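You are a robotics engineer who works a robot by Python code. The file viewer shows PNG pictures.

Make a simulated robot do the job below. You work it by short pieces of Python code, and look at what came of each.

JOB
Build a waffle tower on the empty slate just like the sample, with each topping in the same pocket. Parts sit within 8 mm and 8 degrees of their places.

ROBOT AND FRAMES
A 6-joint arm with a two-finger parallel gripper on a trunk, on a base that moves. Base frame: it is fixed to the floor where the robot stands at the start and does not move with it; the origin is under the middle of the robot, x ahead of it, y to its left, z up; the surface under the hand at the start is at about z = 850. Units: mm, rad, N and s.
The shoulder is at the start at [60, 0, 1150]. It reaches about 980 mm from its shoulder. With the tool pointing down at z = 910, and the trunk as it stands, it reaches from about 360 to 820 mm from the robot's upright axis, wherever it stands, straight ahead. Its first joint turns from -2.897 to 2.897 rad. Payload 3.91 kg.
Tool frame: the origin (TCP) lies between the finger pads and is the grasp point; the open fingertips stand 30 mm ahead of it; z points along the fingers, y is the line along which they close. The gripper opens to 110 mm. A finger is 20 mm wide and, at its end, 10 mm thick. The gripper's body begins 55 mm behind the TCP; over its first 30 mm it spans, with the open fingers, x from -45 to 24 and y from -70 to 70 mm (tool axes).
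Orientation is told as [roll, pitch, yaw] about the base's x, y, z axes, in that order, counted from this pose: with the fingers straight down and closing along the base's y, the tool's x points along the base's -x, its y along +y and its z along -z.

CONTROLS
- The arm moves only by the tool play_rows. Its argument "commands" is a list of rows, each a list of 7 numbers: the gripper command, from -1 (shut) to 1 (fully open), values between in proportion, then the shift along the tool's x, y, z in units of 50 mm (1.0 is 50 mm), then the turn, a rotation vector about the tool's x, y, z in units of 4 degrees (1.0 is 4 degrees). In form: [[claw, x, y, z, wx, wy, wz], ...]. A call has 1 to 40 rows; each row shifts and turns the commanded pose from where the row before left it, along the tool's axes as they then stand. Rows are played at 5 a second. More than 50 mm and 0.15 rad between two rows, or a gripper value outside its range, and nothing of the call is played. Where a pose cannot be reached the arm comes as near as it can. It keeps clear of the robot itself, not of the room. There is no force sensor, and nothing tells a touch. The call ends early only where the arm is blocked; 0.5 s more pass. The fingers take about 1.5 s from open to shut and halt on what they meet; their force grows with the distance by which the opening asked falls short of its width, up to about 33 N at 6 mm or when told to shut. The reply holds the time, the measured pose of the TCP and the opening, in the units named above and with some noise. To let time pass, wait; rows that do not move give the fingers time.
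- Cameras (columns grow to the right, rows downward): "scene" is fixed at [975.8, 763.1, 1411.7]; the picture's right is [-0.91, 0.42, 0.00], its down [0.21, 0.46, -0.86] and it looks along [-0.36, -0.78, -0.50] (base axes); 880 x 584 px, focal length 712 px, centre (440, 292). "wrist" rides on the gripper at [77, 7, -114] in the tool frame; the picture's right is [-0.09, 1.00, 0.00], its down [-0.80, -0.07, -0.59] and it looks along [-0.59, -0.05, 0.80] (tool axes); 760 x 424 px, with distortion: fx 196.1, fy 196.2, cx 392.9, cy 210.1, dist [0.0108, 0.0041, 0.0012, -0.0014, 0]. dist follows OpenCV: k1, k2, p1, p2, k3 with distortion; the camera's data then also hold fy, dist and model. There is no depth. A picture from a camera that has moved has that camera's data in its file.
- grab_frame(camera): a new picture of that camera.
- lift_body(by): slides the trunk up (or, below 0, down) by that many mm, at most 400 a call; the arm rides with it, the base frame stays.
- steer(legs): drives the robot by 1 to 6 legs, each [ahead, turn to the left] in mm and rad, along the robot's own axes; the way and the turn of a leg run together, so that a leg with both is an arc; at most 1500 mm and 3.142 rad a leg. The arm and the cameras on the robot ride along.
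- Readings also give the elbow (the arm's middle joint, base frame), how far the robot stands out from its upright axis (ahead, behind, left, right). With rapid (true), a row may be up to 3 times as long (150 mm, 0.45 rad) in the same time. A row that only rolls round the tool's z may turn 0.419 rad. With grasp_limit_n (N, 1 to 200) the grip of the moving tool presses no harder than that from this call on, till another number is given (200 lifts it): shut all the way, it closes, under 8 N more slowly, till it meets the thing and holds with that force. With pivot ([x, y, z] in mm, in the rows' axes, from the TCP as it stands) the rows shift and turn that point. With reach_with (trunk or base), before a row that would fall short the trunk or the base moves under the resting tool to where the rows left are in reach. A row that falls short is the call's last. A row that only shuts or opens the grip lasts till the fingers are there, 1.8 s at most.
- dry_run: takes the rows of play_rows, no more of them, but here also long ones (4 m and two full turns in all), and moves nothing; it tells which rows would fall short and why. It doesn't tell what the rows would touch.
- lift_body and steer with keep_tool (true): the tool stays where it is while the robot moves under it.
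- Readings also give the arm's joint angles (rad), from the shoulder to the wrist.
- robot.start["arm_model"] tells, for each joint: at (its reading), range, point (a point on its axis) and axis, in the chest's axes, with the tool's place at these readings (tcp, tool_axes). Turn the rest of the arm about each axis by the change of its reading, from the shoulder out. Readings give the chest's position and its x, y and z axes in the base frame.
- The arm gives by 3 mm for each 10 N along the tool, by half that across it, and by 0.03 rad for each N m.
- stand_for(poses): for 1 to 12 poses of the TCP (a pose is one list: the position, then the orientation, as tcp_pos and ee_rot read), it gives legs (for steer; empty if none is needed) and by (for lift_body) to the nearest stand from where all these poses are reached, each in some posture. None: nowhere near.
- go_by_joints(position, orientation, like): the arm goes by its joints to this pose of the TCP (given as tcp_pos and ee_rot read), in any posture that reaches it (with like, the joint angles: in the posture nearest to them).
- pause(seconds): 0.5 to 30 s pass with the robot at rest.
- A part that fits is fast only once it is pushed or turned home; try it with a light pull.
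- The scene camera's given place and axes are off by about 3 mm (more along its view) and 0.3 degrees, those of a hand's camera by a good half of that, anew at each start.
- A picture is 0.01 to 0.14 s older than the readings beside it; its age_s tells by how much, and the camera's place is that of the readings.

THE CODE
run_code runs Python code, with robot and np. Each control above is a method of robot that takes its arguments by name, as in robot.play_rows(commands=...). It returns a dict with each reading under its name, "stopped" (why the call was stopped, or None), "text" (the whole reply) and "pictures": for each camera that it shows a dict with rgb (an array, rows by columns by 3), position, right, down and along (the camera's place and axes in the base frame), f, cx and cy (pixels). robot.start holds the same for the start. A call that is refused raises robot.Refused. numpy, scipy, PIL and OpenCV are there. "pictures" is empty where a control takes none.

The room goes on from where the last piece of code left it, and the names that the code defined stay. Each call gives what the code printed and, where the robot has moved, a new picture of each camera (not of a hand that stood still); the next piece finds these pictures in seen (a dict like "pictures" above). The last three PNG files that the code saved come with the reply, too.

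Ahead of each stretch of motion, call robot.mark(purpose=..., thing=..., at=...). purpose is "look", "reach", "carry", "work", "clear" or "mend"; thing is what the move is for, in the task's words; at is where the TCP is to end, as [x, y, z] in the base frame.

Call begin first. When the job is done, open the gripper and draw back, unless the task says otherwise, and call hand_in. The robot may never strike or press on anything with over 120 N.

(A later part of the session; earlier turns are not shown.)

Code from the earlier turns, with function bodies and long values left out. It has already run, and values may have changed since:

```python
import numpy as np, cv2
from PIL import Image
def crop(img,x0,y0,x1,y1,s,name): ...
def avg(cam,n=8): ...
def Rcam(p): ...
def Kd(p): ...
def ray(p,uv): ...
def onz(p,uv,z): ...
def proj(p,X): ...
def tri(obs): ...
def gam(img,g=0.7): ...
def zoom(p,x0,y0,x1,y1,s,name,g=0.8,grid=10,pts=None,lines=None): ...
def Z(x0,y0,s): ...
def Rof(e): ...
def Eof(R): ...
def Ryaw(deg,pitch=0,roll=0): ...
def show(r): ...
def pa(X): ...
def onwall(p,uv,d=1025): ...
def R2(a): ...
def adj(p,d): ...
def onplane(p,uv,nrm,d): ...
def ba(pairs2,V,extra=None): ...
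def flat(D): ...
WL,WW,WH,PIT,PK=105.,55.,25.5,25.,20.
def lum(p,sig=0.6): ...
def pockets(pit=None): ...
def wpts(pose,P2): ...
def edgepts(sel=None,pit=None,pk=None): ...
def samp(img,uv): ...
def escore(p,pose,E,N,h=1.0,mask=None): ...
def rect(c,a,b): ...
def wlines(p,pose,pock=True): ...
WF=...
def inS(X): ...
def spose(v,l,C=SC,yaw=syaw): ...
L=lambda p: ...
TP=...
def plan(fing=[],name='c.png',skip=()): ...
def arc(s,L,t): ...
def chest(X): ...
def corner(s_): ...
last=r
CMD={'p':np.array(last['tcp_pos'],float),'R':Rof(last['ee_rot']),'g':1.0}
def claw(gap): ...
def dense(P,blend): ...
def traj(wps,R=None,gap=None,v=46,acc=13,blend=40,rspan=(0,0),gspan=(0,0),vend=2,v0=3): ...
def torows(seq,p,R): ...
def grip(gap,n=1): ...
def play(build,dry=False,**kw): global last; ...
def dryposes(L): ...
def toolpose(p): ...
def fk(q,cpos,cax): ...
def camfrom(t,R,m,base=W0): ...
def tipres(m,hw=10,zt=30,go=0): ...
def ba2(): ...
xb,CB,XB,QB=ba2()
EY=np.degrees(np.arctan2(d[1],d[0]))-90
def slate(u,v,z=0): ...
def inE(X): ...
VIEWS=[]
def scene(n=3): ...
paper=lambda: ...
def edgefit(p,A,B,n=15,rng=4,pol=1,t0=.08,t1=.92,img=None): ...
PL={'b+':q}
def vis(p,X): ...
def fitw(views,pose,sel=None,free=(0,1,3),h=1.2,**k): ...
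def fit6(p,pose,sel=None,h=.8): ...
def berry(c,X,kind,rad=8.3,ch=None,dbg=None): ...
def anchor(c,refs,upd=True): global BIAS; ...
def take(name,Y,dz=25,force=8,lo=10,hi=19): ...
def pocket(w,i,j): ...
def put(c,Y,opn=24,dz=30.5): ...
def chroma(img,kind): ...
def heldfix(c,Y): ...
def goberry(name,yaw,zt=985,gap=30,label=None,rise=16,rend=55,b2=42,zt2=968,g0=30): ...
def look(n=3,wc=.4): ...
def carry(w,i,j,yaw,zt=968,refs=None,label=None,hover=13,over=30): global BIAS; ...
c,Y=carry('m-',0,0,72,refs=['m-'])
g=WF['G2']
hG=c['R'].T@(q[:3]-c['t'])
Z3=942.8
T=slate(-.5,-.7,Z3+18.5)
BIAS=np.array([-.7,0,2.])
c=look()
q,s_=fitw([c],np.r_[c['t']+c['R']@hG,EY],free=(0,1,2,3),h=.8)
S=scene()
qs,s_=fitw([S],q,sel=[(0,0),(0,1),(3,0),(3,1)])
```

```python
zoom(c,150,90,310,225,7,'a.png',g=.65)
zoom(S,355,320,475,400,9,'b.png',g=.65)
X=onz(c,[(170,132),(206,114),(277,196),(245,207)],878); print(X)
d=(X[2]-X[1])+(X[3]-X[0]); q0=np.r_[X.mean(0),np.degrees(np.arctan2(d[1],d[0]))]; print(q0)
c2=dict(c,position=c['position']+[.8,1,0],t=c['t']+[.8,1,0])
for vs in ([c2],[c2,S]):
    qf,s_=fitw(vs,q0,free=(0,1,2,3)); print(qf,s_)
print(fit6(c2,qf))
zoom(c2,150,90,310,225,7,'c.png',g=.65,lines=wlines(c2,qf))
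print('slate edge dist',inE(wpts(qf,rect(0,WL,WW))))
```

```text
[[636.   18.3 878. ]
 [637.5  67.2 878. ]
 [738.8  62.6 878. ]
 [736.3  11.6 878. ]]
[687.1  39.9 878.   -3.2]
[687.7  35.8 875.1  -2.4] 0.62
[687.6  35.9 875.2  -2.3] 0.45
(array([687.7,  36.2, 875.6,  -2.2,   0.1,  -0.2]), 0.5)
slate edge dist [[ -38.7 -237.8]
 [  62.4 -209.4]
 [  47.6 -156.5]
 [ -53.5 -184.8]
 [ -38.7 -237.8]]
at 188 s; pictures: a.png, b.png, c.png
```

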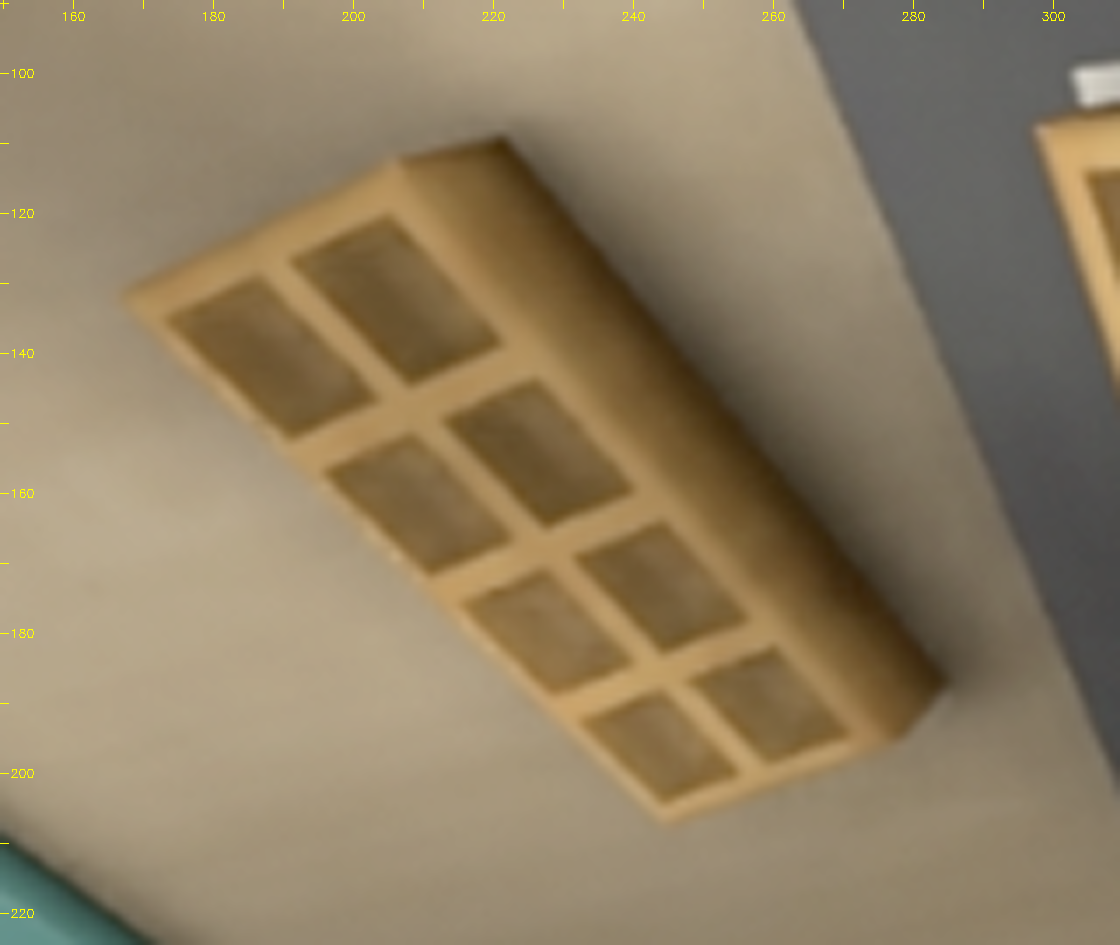

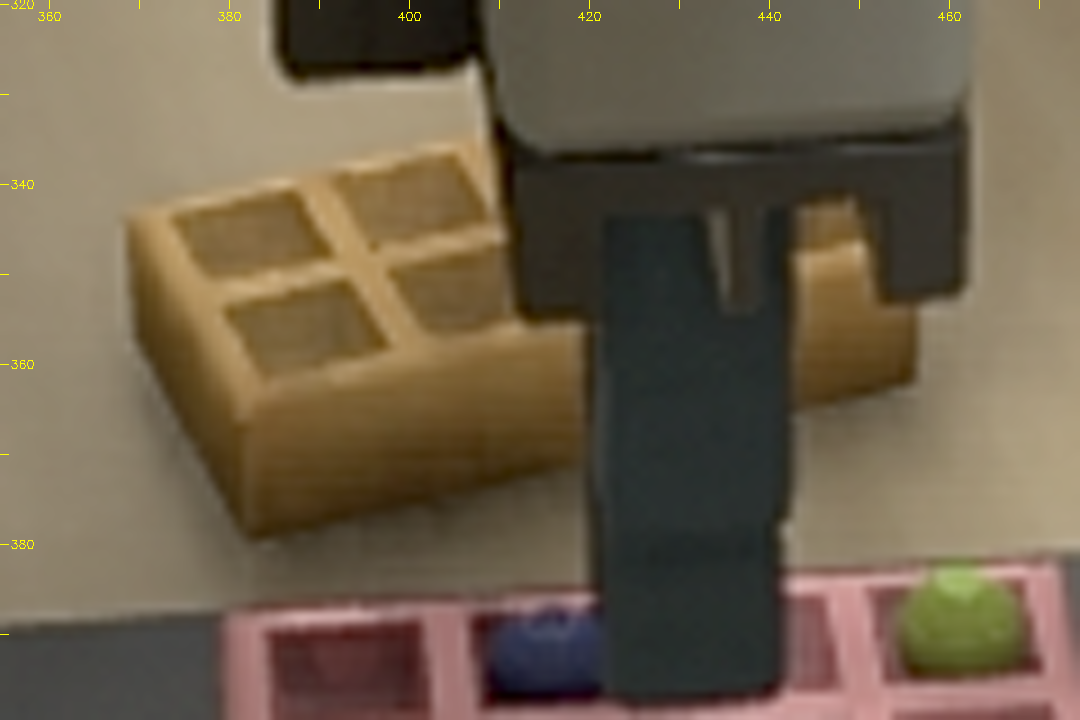

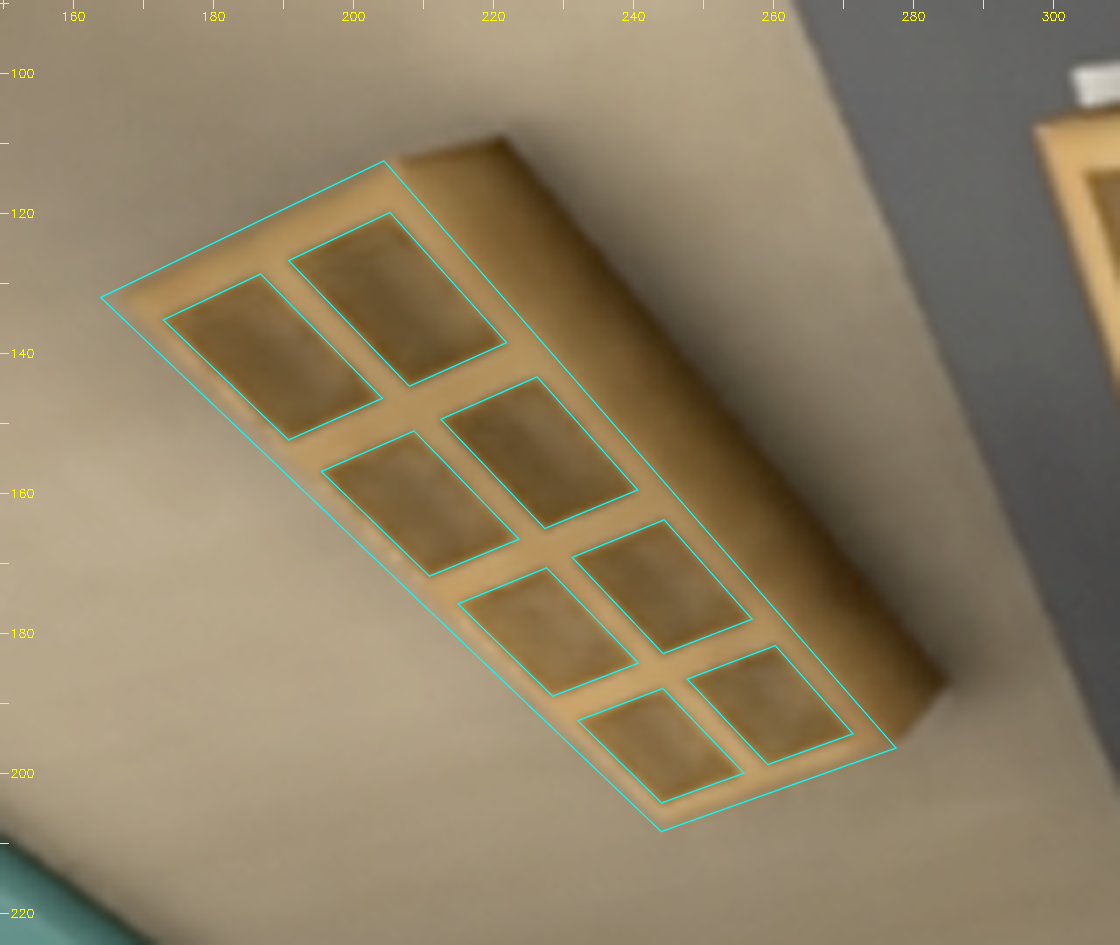

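```python
g=np.array([687.7,35.9,875.3,-2.3]); BIAS=np.array([-.6,-.6,2.3])
robot.mark(purpose='mend',thing='top golden waffle that slipped onto the counter',at=[g[0],g[1],888.3])
play(lambda:traj([np.r_[g[:2],CMD['p'][2]]-BIAS*[1,1,0],np.r_[g[:2],888.2]-BIAS],Ryaw(g[3]),gap=74,blend=45,v=34,rspan=(5,60),gspan=(0,110)),grasp_limit_n=200)
c=look(); q,s_=fitw([c],g,free=(0,1,2,3),h=.8); hG=c['R'].T@(q[:3]-c['t']); print(q,s_,hG)
assert hG[2]<15 and abs(hG[1])<3 and abs(hG[0])<3
play(lambda:grip(0,3),grasp_limit_n=20)
assert 50<last['finger_gap']<58
play(lambda:traj([CMD['p']+[0,0,22]],v=10,acc=6))
c=look(); q,s_=fitw([c],np.r_[c['t']+c['R']@hG,g[3]],free=(0,1,2,3),h=.8); print(q,s_,c['R'].T@(q[:3]-c['t']),fit6(c,q))
```

```text
12 rows; t 190.9 tcp [687.3, 36.8, 888.4] err [-1.   0.3  2.5] rot err [-0.12, -0.05, -0.05] gap 74.4 elbow [410.2, -51.1, 1327.4] q [-0.449, 0.482, 0.0, 1.869, 0.002, 0.791, 0.344] 
  read-cmd [-1.   0.3  2.5] cam-cmd [-2.7 -0.1  1.8]
[687.8  35.3 875.2  -2.3] 0.62 [-0.9 -1.  12.7]
3 rows; t 192.7 tcp [687.7, 36.9, 888.5] err [-0.6  0.4  2.6] rot err [-0.11, 0.06, -0.05] gap 54.5 elbow [410.2, -51.1, 1327.4] q [-0.449, 0.483, 0.0, 1.868, 0.002, 0.792, 0.344] 
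4 rows; t 193.8 tcp [687.7, 35.5, 911.4] err [-0.6 -1.   3.5] rot err [-0.12, -0.05, -0.05] gap 54.5 elbow [399.9, -53.0, 1332.0] q [-0.445, 0.45, 0.0, 1.848, 0.002, 0.843, 0.34] 
  read-cmd [-0.6 -1.   3.5] cam-cmd [-0.4 -0.1  2.4]
[688.4  35.9 897.8  -2.4] 0.65 [-0.6  0.1 12.6] (array([688.4,  36. , 897.7,  -2.4,  -0.4,  -0.1]), 0.65)
at 194 s; pictures: scene, wrist
```

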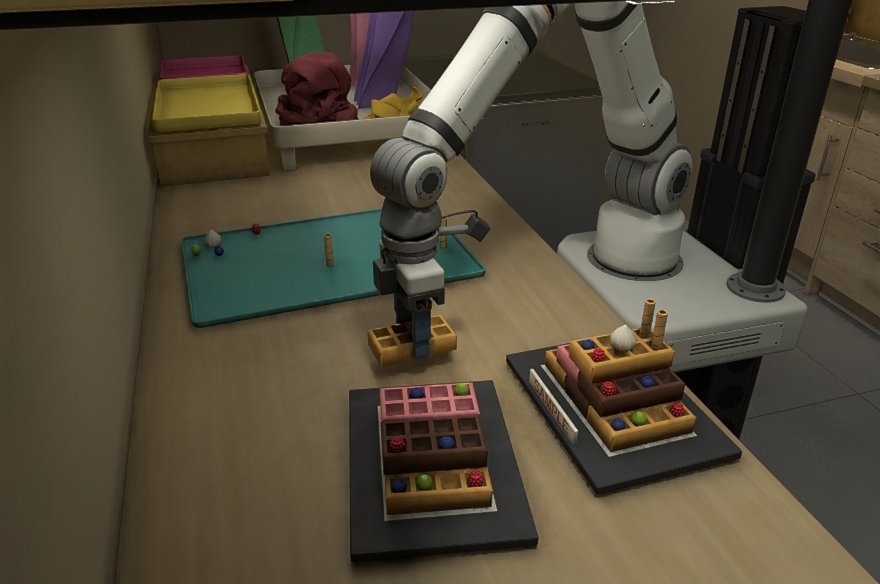

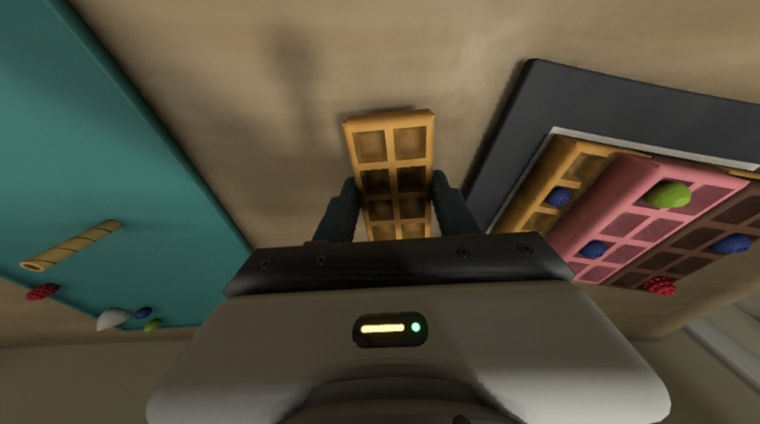

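```python
Z3=942.5; hG=c['R'].T@(q[:3]-c['t']); T=slate(-.1,-.7,Z3+12.6); BIAS=np.array([-1.2,-.3,2.2])
robot.mark(purpose='carry',thing='top golden waffle',at=T.tolist())
play(lambda:traj([np.r_[CMD['p'][:2],988],T+[0,0,35]-BIAS,T+[0,0,14]-BIAS],Ryaw(EY-.2),blend=[45,19],v=30,acc=8,rspan=(30,25)))
c=look(); off=[]
for k,sel in (('m+',[(0,1)]),('b+',[(1,1)]),('m-',[(1,0)])): print(k,fitw([c],PL[k],sel=sel,free=(0,1),h=.8)[0]-PL[k])
q,s_=fitw([c],np.r_[c['t']+c['R']@hG,EY],free=(0,1,2,3),h=.8); print(q,s_,inE(q[:3]),c['R'].T@(q[:3]-c['t']))
S=scene(); qs,s_=fitw([S],q,sel=[(0,0),(0,1),(3,0),(3,1)]); print('scene',qs,inE(qs[:3]),s_)
zoom(c,280,60,520,260,5,'a.png',g=.7,lines=wlines(c,q,False)+wlines(c,PL['m+'],False)+wlines(c,PL['m-'],False)+[proj(c,paper())])
zoom(S,360,340,510,520,6,'b.png',g=.7)
```

```text
15 rows; t 197.3 tcp [745.9, 223.2, 970.4] err [ 0.9 -1.3  3.5] rot err [-0.04, -0.11, 0.03] gap 54.5 elbow [438.4, 38.6, 1276.4] q [-0.703, 0.686, 0.0, 1.26, 0.0, 1.196, 0.874] 
  read-cmd [ 0.9 -1.3  3.5] cam-cmd [-0.  -0.1  4. ]
m+ [-0.3 -0.7  0.   0. ]
b+ [-0.2 -0.7  0.   0. ]
m- [-0.5 -2.3  0.   0. ]
[745.4 223.9 957.2 -18. ] 0.55 [[ 1.5 -0.5]] [-0.6  0.1 12.7]
scene [746.5 226.  957.2 -18.3] [[1.9 1.9]] 0.81
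at 197 s; pictures: scene, wrist, a.png, b.png
```

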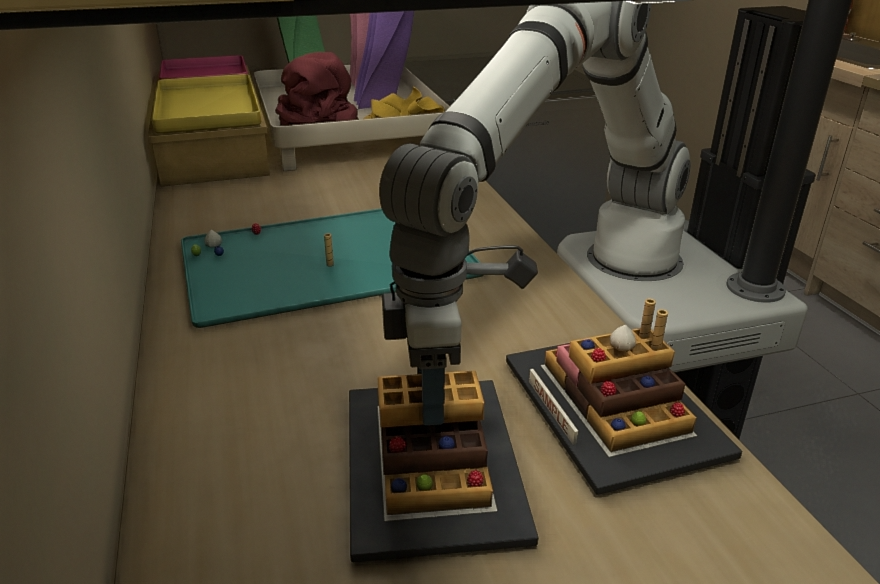

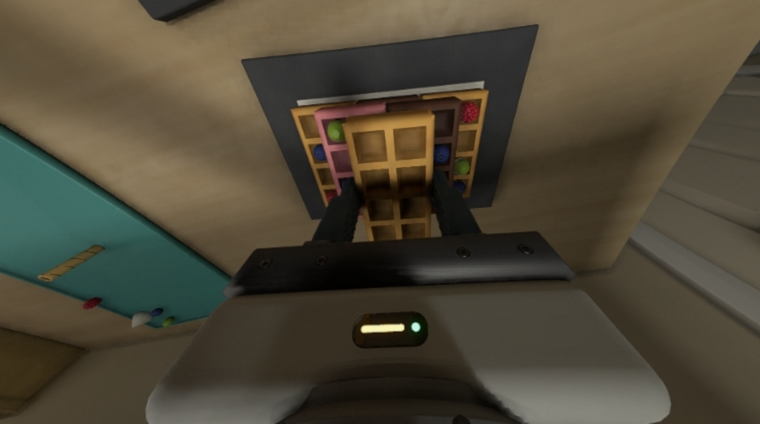

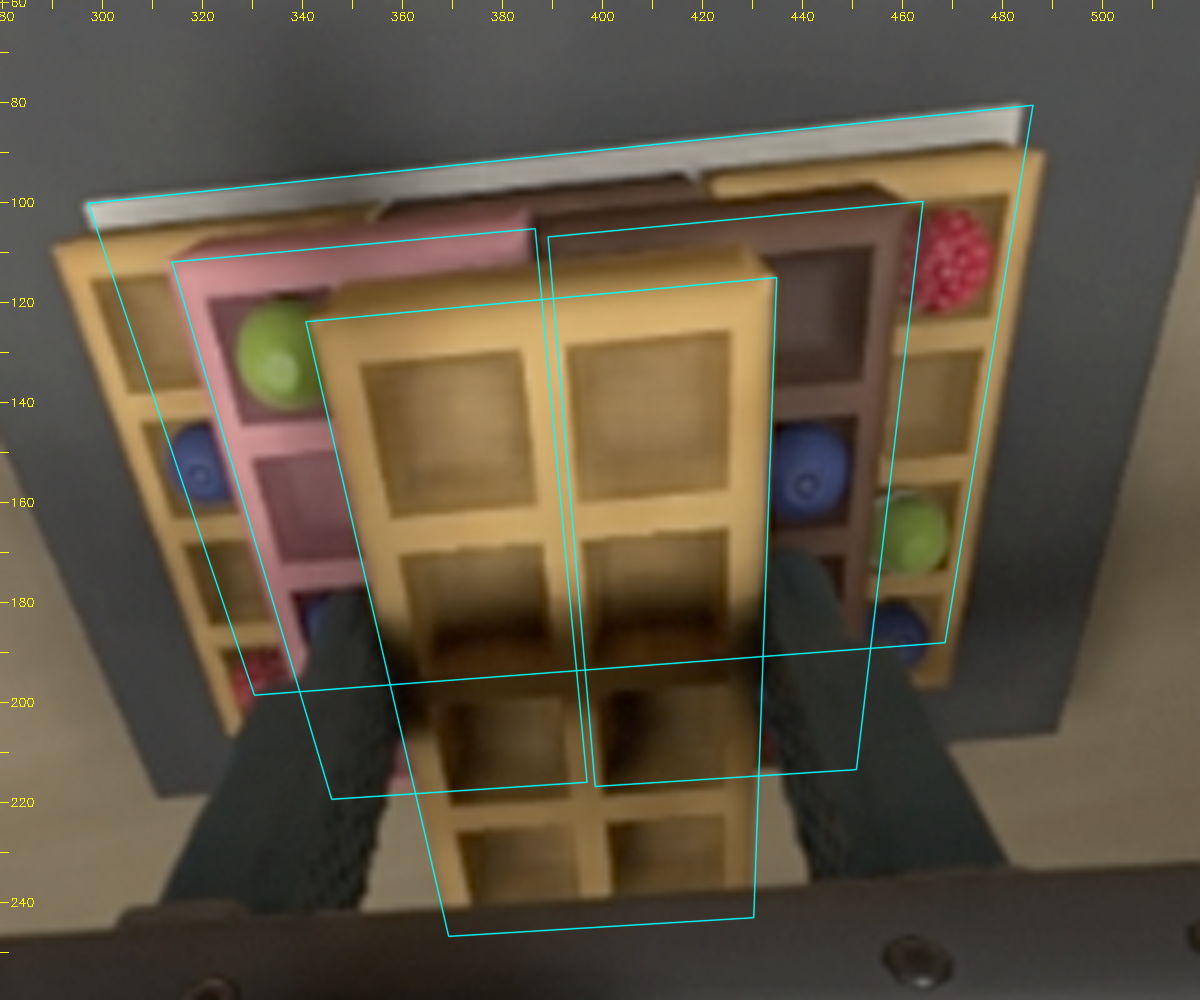

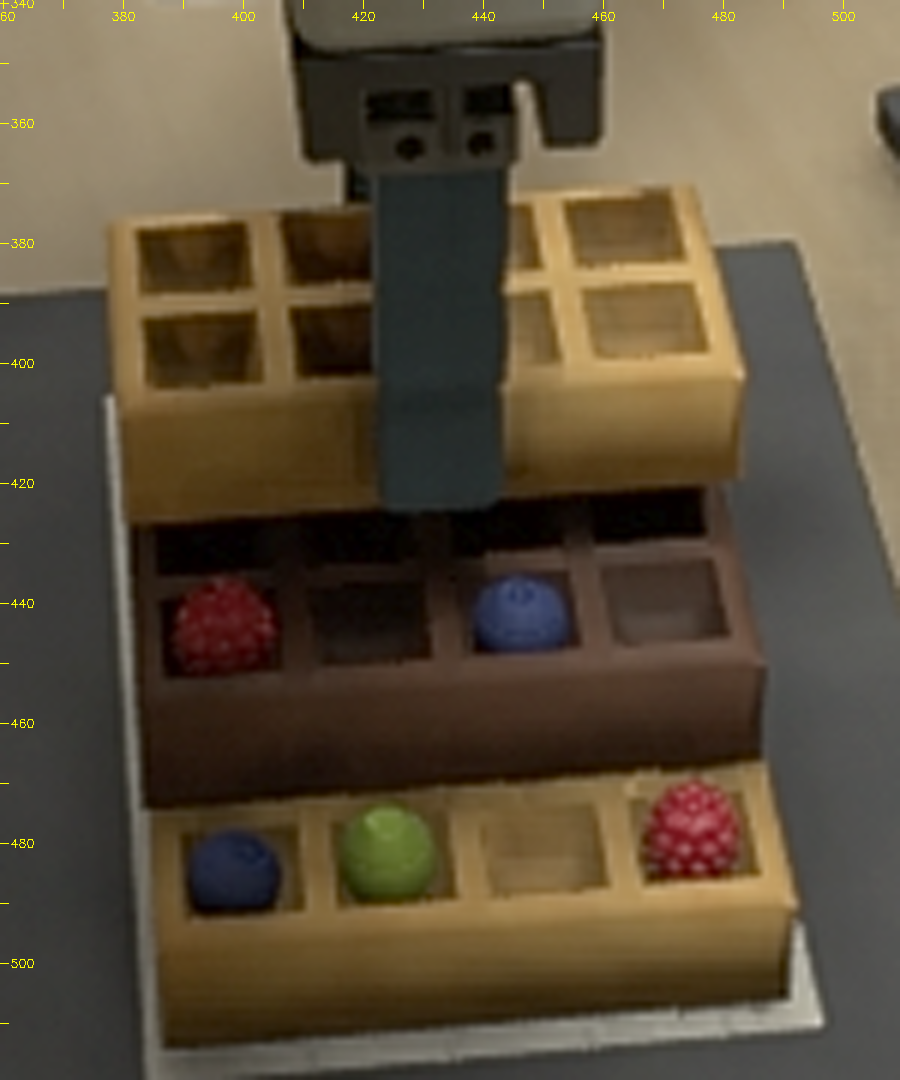

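```python
d=(slate(-1.0,-1.0)-slate(0,0))[:2]
play(lambda:traj([np.r_[CMD['p'][:2]+d,CMD['p'][2]-14.3]],v=7,acc=6)+grip(64,2))
c=look(); q,s_=fitw([c],np.r_[slate(.5,-.5,Z3),EY],free=(0,1,2,3),h=.8); print(q,s_,inE(q[:3]),c['R'].T@(q[:3]-c['t'])); PL['t']=q
assert last['finger_gap']>61
BIAS=np.array([1.6,-1.,2.2])
c,Y=goberry('bA',-22,zt=1005,gap=28,rise=26,g0=50)
S=scene()
qs,s_=fitw([S],np.r_[q[:2],942.3,q[3]]); print('scene',qs,inE(qs[:3]),s_)
zoom(S,360,340,510,530,6,'b.png',g=.7,lines=wlines(S,qs))
zoom(c,310,150,400,235,9,'c.png',g=.7)
```

```text
5 rows; t 198.7 tcp [743.9, 223.3, 955.0] err [ 0.1 -0.6  2.4] rot err [0.0, -0.0, 0.03] gap 63.4 elbow [443.8, 36.8, 1273.3] q [-0.705, 0.693, 0.0, 1.29, 0.0, 1.159, 0.876] 
  read-cmd [ 0.1 -0.6  2.4] cam-cmd [-0.2 -0.6  2.6]
[743.8 223.6 943.1 -18.1] 0.57 [[ 0.1 -1.3]] [-0.5  0.3 11.8]
21 rows; t 203.2 tcp [868.6, -376.4, 902.9] err [-1.2 -0.3  2.9] rot err [-0.05, 0.02, 0.23] gap 28.0 elbow [527.3, -240.3, 1183.7] q [0.227, 0.979, 0.0, 0.894, -0.003, 1.269, 0.012] 
  read-cmd [-1.2 -0.3  2.9] cam-cmd [0.6 0.8 1.8]
   bias [ 0.5 -0.3  2.2]
bA [ 872.  -377.1  862.2] [0.6 0.  0. ] (14.0, 14.3)
scene [743.1 224.1 942.3 -18.1] [[-0.8 -1. ]] 0.74
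at 203 s; pictures: scene, wrist, a.png, b.png, c.png
```

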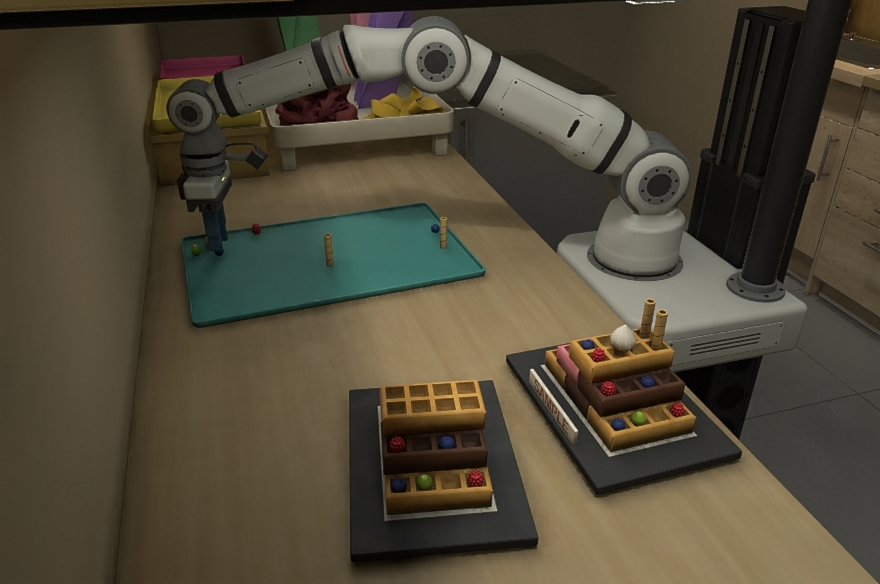

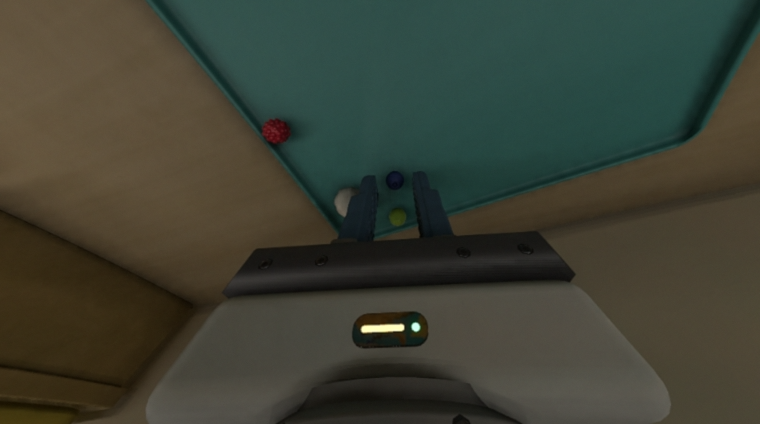

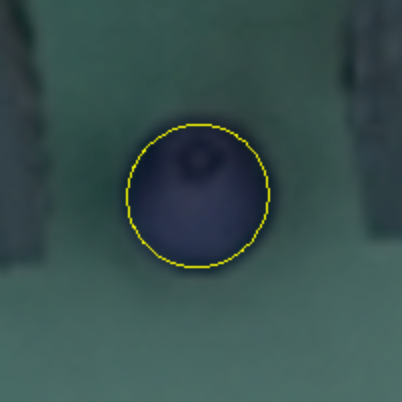

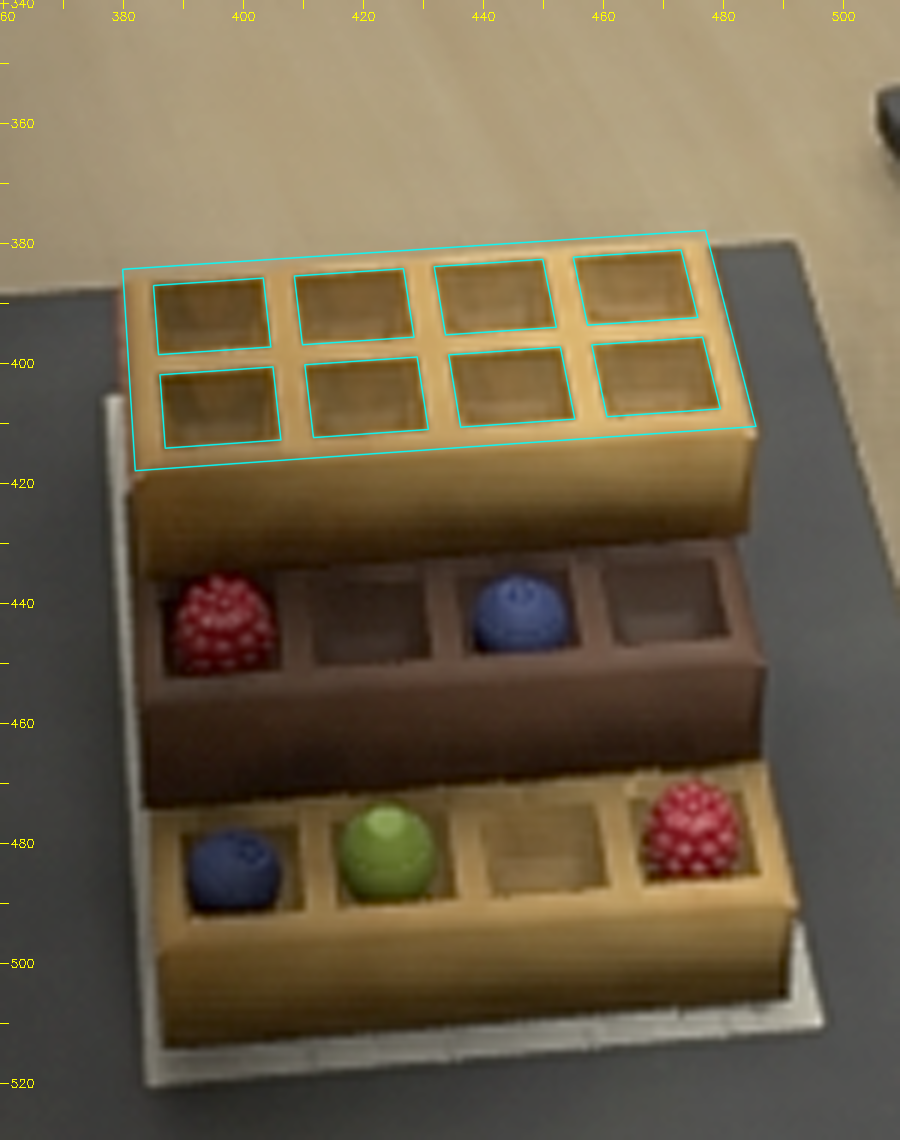

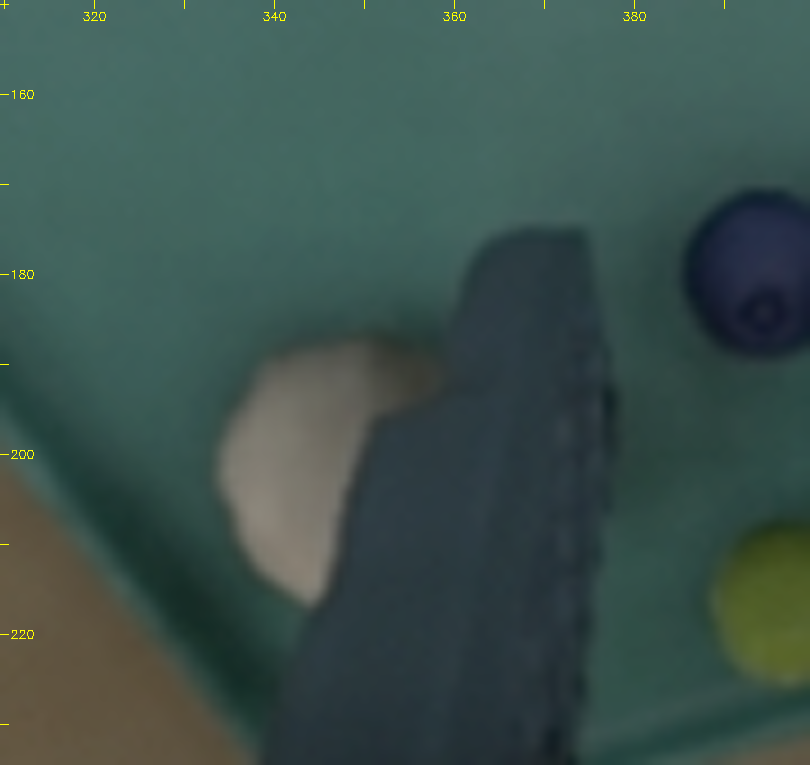

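```python
PL['t']=np.r_[slate(-.3,-1.0,942.6),-18.1]
take('bA',Y,dz=25.6)
c,Y=carry('t',3,0,-18,refs=['t'],over=26)
put(c,Y,dz=31.3)
BIAS=np.array([1.3,-.8,2.2])
c,Y=goberry('rA',86,zt=1012,gap=29,rise=14)
```

```text
5 rows; t 205.4 tcp [871.3, -375.9, 888.6] err [-0.2  0.9  3. ] rot err [-0.11, 0.04, 0.23] gap 15.4 elbow [534.0, -245.9, 1175.2] q [0.225, 0.995, 0.0, 0.899, -0.003, 1.246, 0.012] 
  read-cmd [-0.2  0.9  3. ] cam-cmd [-0.1  0.8  2.1]
20 rows; t 209.9 tcp [774.5, 200.7, 988.4] err [-0.8  0.3  3.5] rot err [0.23, 0.35, 0.35] gap 15.4 elbow [458.2, 26.1, 1265.5] q [-0.648, 0.716, 0.0, 1.159, 0.005, 1.271, 0.81] 
  read-cmd [-0.8  0.3  3.5] cam-cmd [0.5 1.1 2.7]
   ref [-0.3 -0.4 -0.2 -0.1] 0.7 0.89 160
   bias [-0.4  0.1  2.4]
held [ 2.4 -0.1 25.6] (8.9, 11.8) off pocket [-2.8  0.8]
5 rows; t 211.1 tcp [774.3, 199.4, 975.1] err [-2.6 -0.5  3.5] rot err [0.02, 0.05, 0.3] gap 24.4 elbow [459.7, 25.0, 1265.7] q [-0.646, 0.723, 0.0, 1.182, 0.002, 1.239, 0.81] 
  read-cmd [-2.6 -0.5  3.5] cam-cmd [-2.3  0.1  2.1]
placed off [-2.4  0.5] (9.9, 13.6)
22 rows; t 216.0 tcp [794.6, -436.5, 904.8] err [-1.1 -0.5  2.8] rot err [0.29, 0.09, 0.0] gap 28.5 elbow [485.1, -267.8, 1230.4] q [0.353, 0.84, 0.0, 1.157, 0.005, 1.147, -2.0] 
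  read-cmd [-1.1 -0.5  2.8] cam-cmd [-0.9 -2.1  2.2]
   bias [-0.1 -1.1  2.3]
rA [ 797.  -436.9  864.2] [-0.  -0.2  0. ] (13.5, 15.9)
at 216 s; pictures: scene, wrist, b.png, c.png, a.png
```

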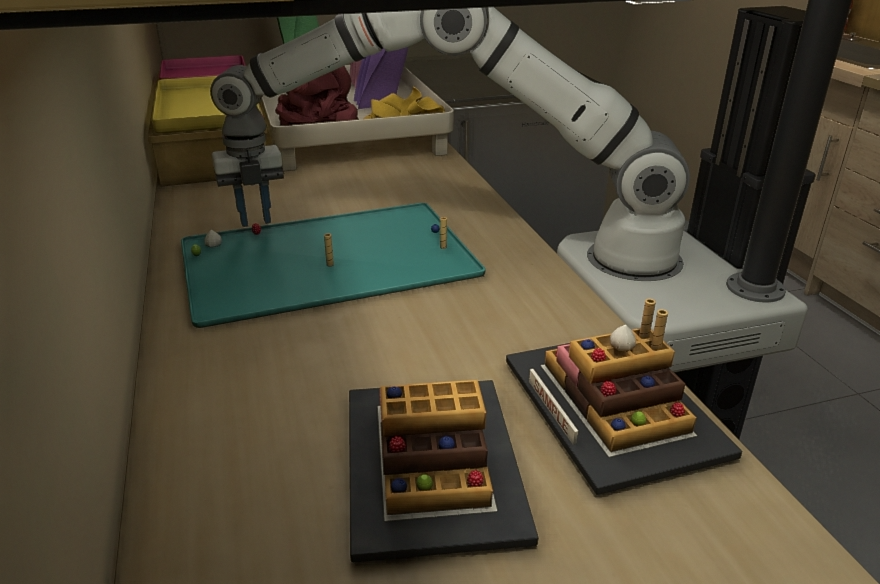

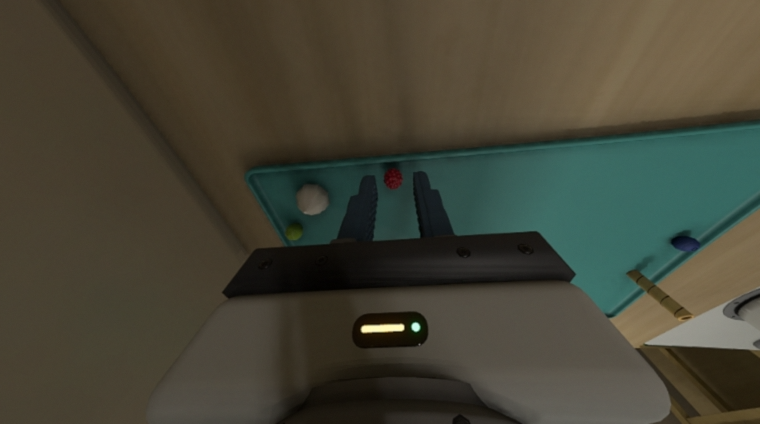

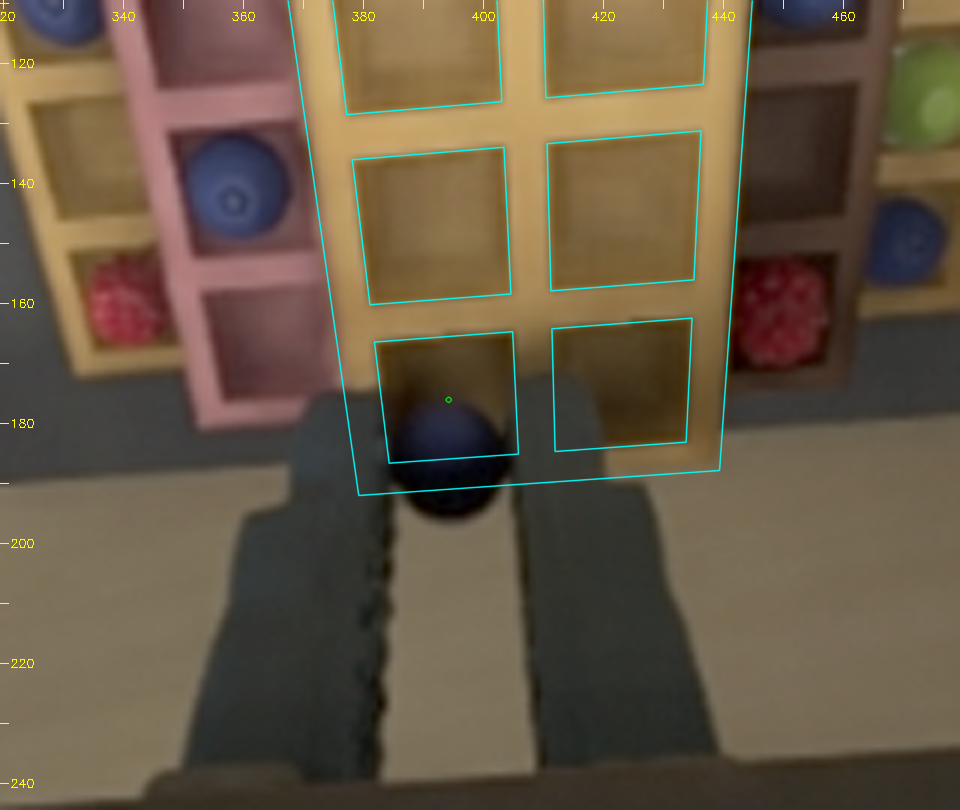

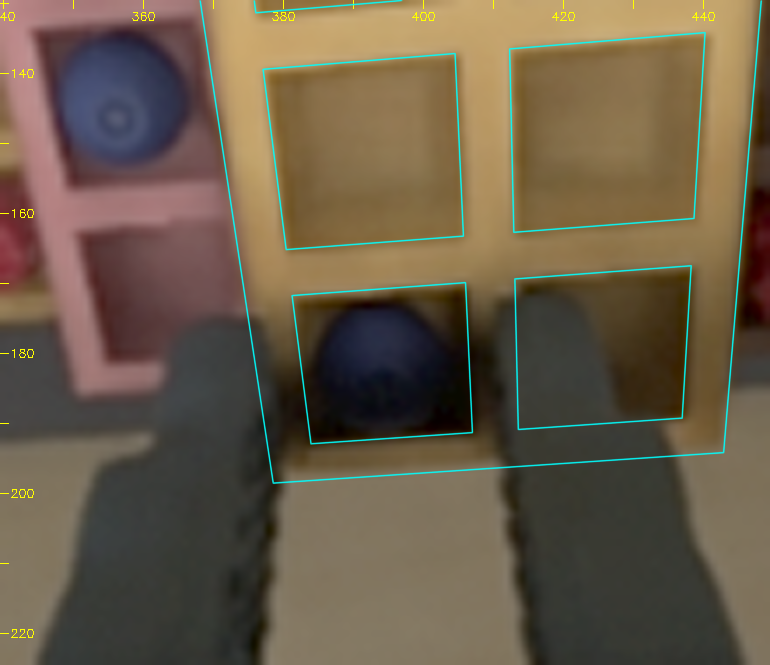

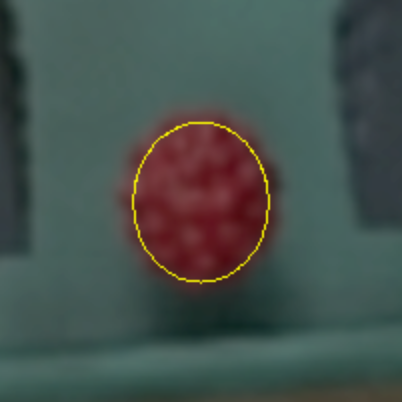

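```python
S=scene(6)
def side(p,X,name,half=22,z0=-6,z1=36,s=20):
    v=X-p['position']; e=np.cross(v,[0,0,1.]); e/=np.linalg.norm(e)
    A,B=np.meshgrid(np.arange(-half,half,1/s),np.arange(z1,z0,-1/s)); uv=proj(p,X+A.reshape(-1,1)*e+B.reshape(-1,1)*[0,0,1.]).reshape(*A.shape,2).astype(np.float32)
    o=np.ascontiguousarray(gam(cv2.remap(p['rgb'],uv[...,0],uv[...,1],cv2.INTER_CUBIC),.7))
    for z in range(0,z1,5): cv2.line(o,(0,(z1-z)*s),(25,(z1-z)*s),(255,255,0),1); cv2.putText(o,str(z),(28,(z1-z)*s+5),0,.5,(255,255,0),1)
    for x in range(-20,21,5): cv2.line(o,((x+half)*s,0),((x+half)*s,25),(255,255,0),1)
    print(name,'elev',np.degrees(np.arcsin(-v[2]/np.linalg.norm(v))).round(1)); return o
Xc=np.r_[TP['cream'][:2],855]
cand=[v for v in VIEWS if vis(v,(Xc+[0,0,12])[None])[0] and np.linalg.norm(v['position']-Xc)<420]
print([(i,v['position'].round().tolist()) for i,v in enumerate(cand)])
Image.fromarray(np.hstack([side(S,Xc,'scene',z0=-10),side(cand[0],Xc,'w',z0=-10)])).save('a.png')
Xs=np.r_[(XB['topA'][:2]+XB['topB'][:2])/2,941.8]; print(Xs)
Image.fromarray(np.hstack([side(S,Xs,'sample',z0=-12),side(CB['W0'],Xs,'sample w',z0=-12)])).save('b.png')
zoom(c,280,170,345,230,12,'c.png',g=.7,pts=proj(c,[Xc+[0,0,z] for z in (0,8,28)]))
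```

```text
[(0, [576.0, -482.0, 1029.0]), (1, [576.0, -482.0, 1007.0]), (2, [729.0, -286.0, 1008.0]), (3, [808.0, -276.0, 1029.0]), (4, [807.0, -274.0, 1006.0]), (5, [794.0, -468.0, 1013.0]), (6, [792.0, -467.0, 999.0]), (7, [785.0, -432.0, 1015.0]), (8, [784.0, -433.0, 1000.0]), (9, [785.0, -514.0, 1014.0])]
scene elev 25.0
w elev 29.8
[503.7 228.2 941.8]
sample elev 33.3
sample w elev 35.5
at 216 s; pictures: a.png, b.png, c.png
```

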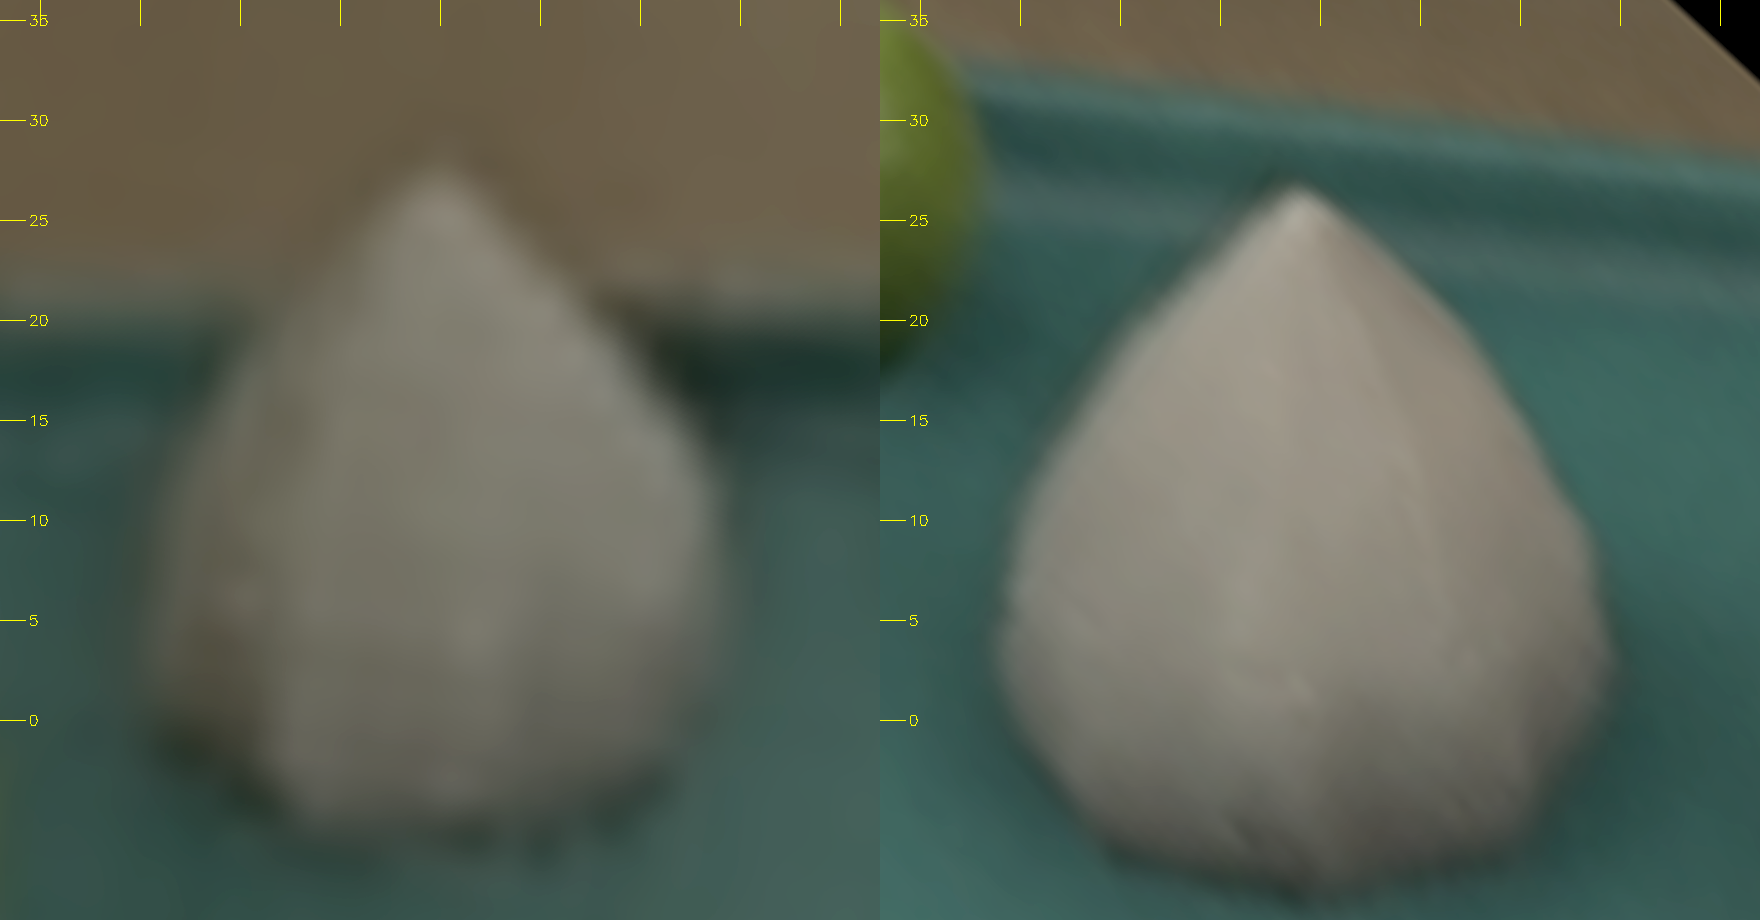

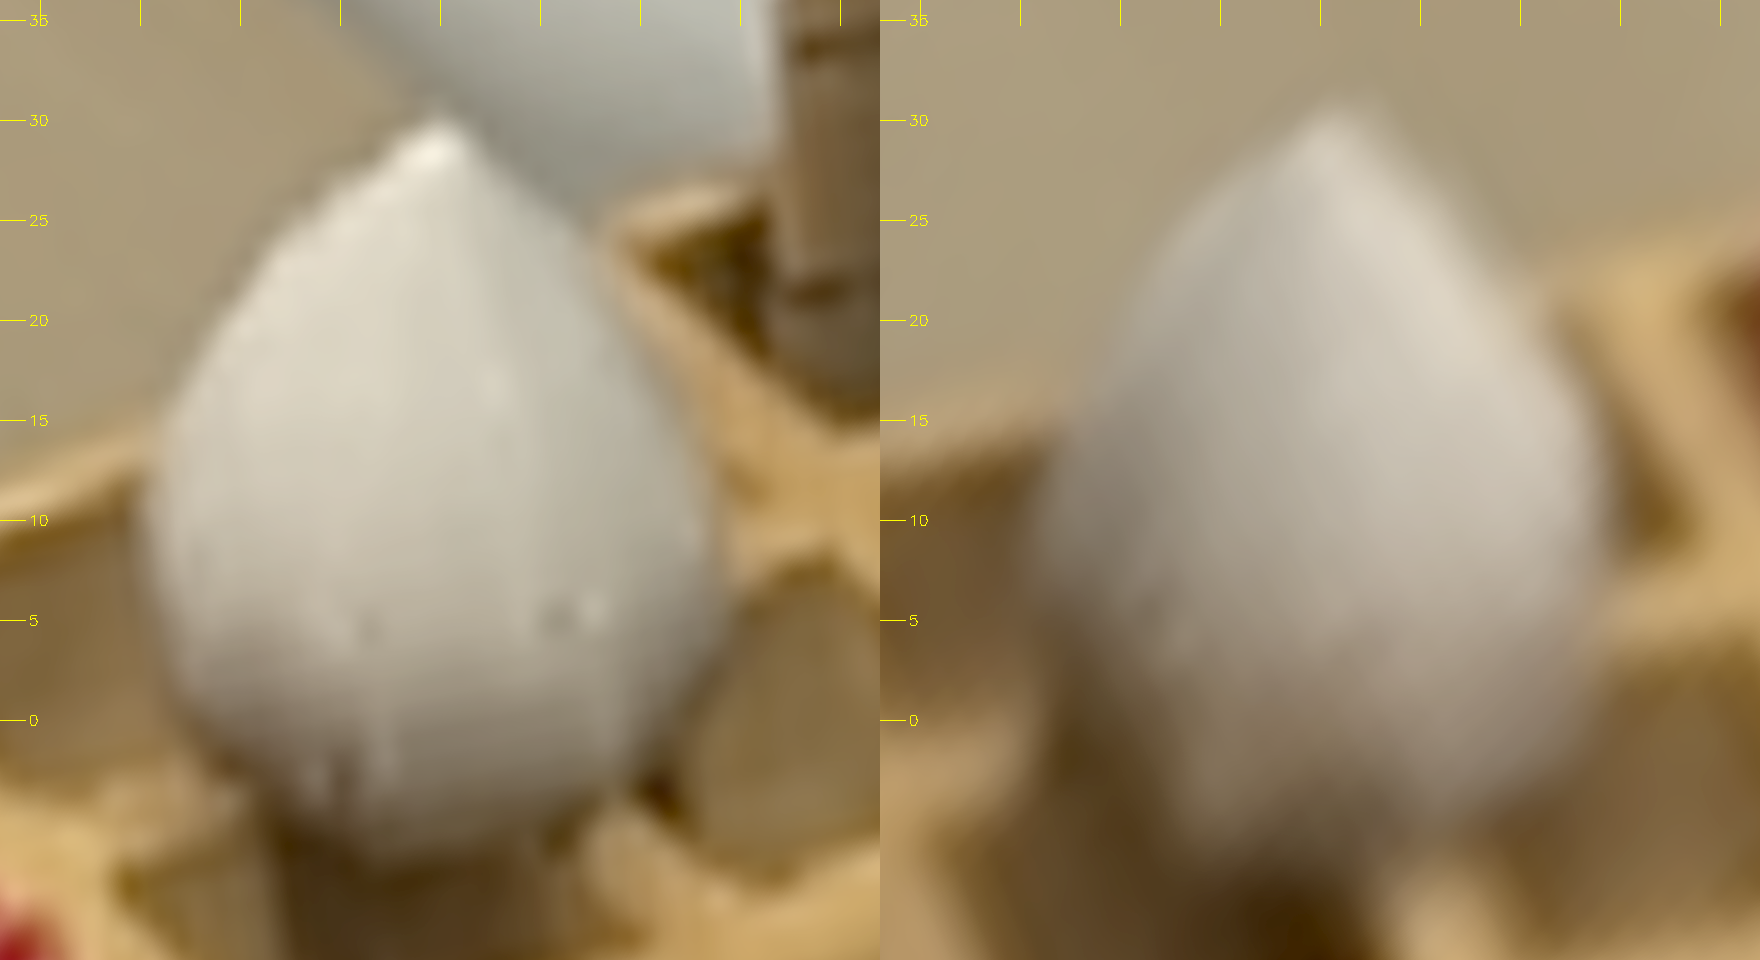

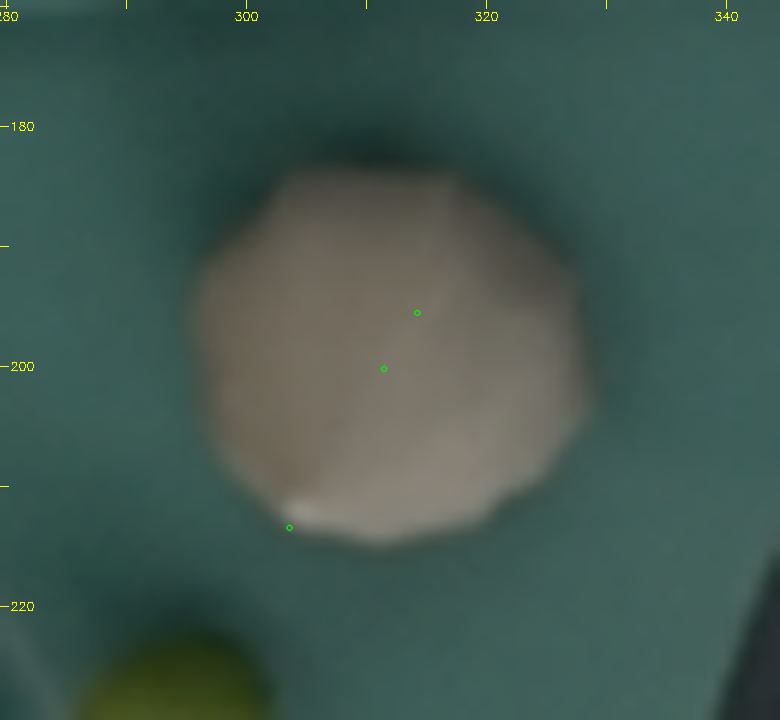

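```python
take('rA',Y,dz=25.3)
c,Y=carry('t',3,1,72,refs=['t'],over=28)
put(c,Y,dz=31.3)
BIAS=np.array([.6,-.6,2.2]); X=np.r_[TP['cream'][:2],855]
robot.mark(purpose='reach',thing='cream',at=[X[0],X[1],887])
seq=lambda:traj([np.r_[CMD['p'][:2],1014],np.r_[X[:2],962]-BIAS,np.r_[X[:2],905]-BIAS],Ryaw(-8),gap=42,blend=[24,36],rspan=(30,55),gspan=(40,150))
print(play(seq,dry=True))
play(seq,grasp_limit_n=200)
c=anchor(look(),[])
zoom(c,350,140,440,225,10,'a.png',g=.7,pts=proj(c,[X+[0,0,z] for z in (0,6,28)]),lines=[proj(c,[X+[14.5*np.cos(a),14.5*np.sin(a),5.5] for a in np.linspace(0,6.3,40)])])
```

```text
5 rows; t 218.4 tcp [797.8, -435.1, 891.5] err [0.8 0.7 4.3] rot err [0.29, 0.09, 0.0] gap 16.2 elbow [489.9, -270.3, 1225.0] q [0.349, 0.86, 0.0, 1.159, 0.005, 1.126, -1.997] 
  read-cmd [0.8 0.7 4.3] cam-cmd [0.8 0.7 2.5]
22 rows; t 223.2 tcp [779.6, 225.0, 989.5] err [-3.5  0.8  4.6] rot err [0.09, -0.09, 0.31] gap 16.2 elbow [465.4, 41.5, 1253.2] q [-0.675, 0.766, 0.0, 1.065, 0.0, 1.307, -0.731] 
  read-cmd [-3.5  0.8  4.6] cam-cmd [-0.4 -0.2  1.4]
   ref [ 0.2  0.3 -0.4  0.1] 0.68 0.89 171
   bias [-1.   0.5  2.1]
held [-0.2 -0.2 25.3] (15.4, 18.2) off pocket [-0.6  0.6]
5 rows; t 224.9 tcp [782.3, 223.2, 974.2] err [-1.6 -0.3  2.4] rot err [0.2, -0.12, 0.31] gap 24.2 elbow [467.7, 38.1, 1251.8] q [-0.672, 0.775, 0.0, 1.086, 0.0, 1.278, -0.735] 
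  read-cmd [-1.6 -0.3  2.4] cam-cmd [-1.7 -0.9  2.7]
placed off [-0.8 -0.9] (15.6, 16.6)
22 rows
every row is in reach
22 rows; t 229.8 tcp [875.5, -427.3, 905.0] err [ 1.3 -2.4  2.2] rot err [0.13, 0.1, -0.02] gap 41.5 elbow [537.9, -271.0, 1139.6] q [0.286, 1.093, 0.0, 0.663, 0.002, 1.389, -0.293] 
  read-cmd [ 1.3 -2.4  2.2] cam-cmd [ 1.1 -1.6  2.6]
   bias [ 1.  -1.4  2.2]
at 230 s; pictures: scene, wrist, b.png, c.png, a.png
```

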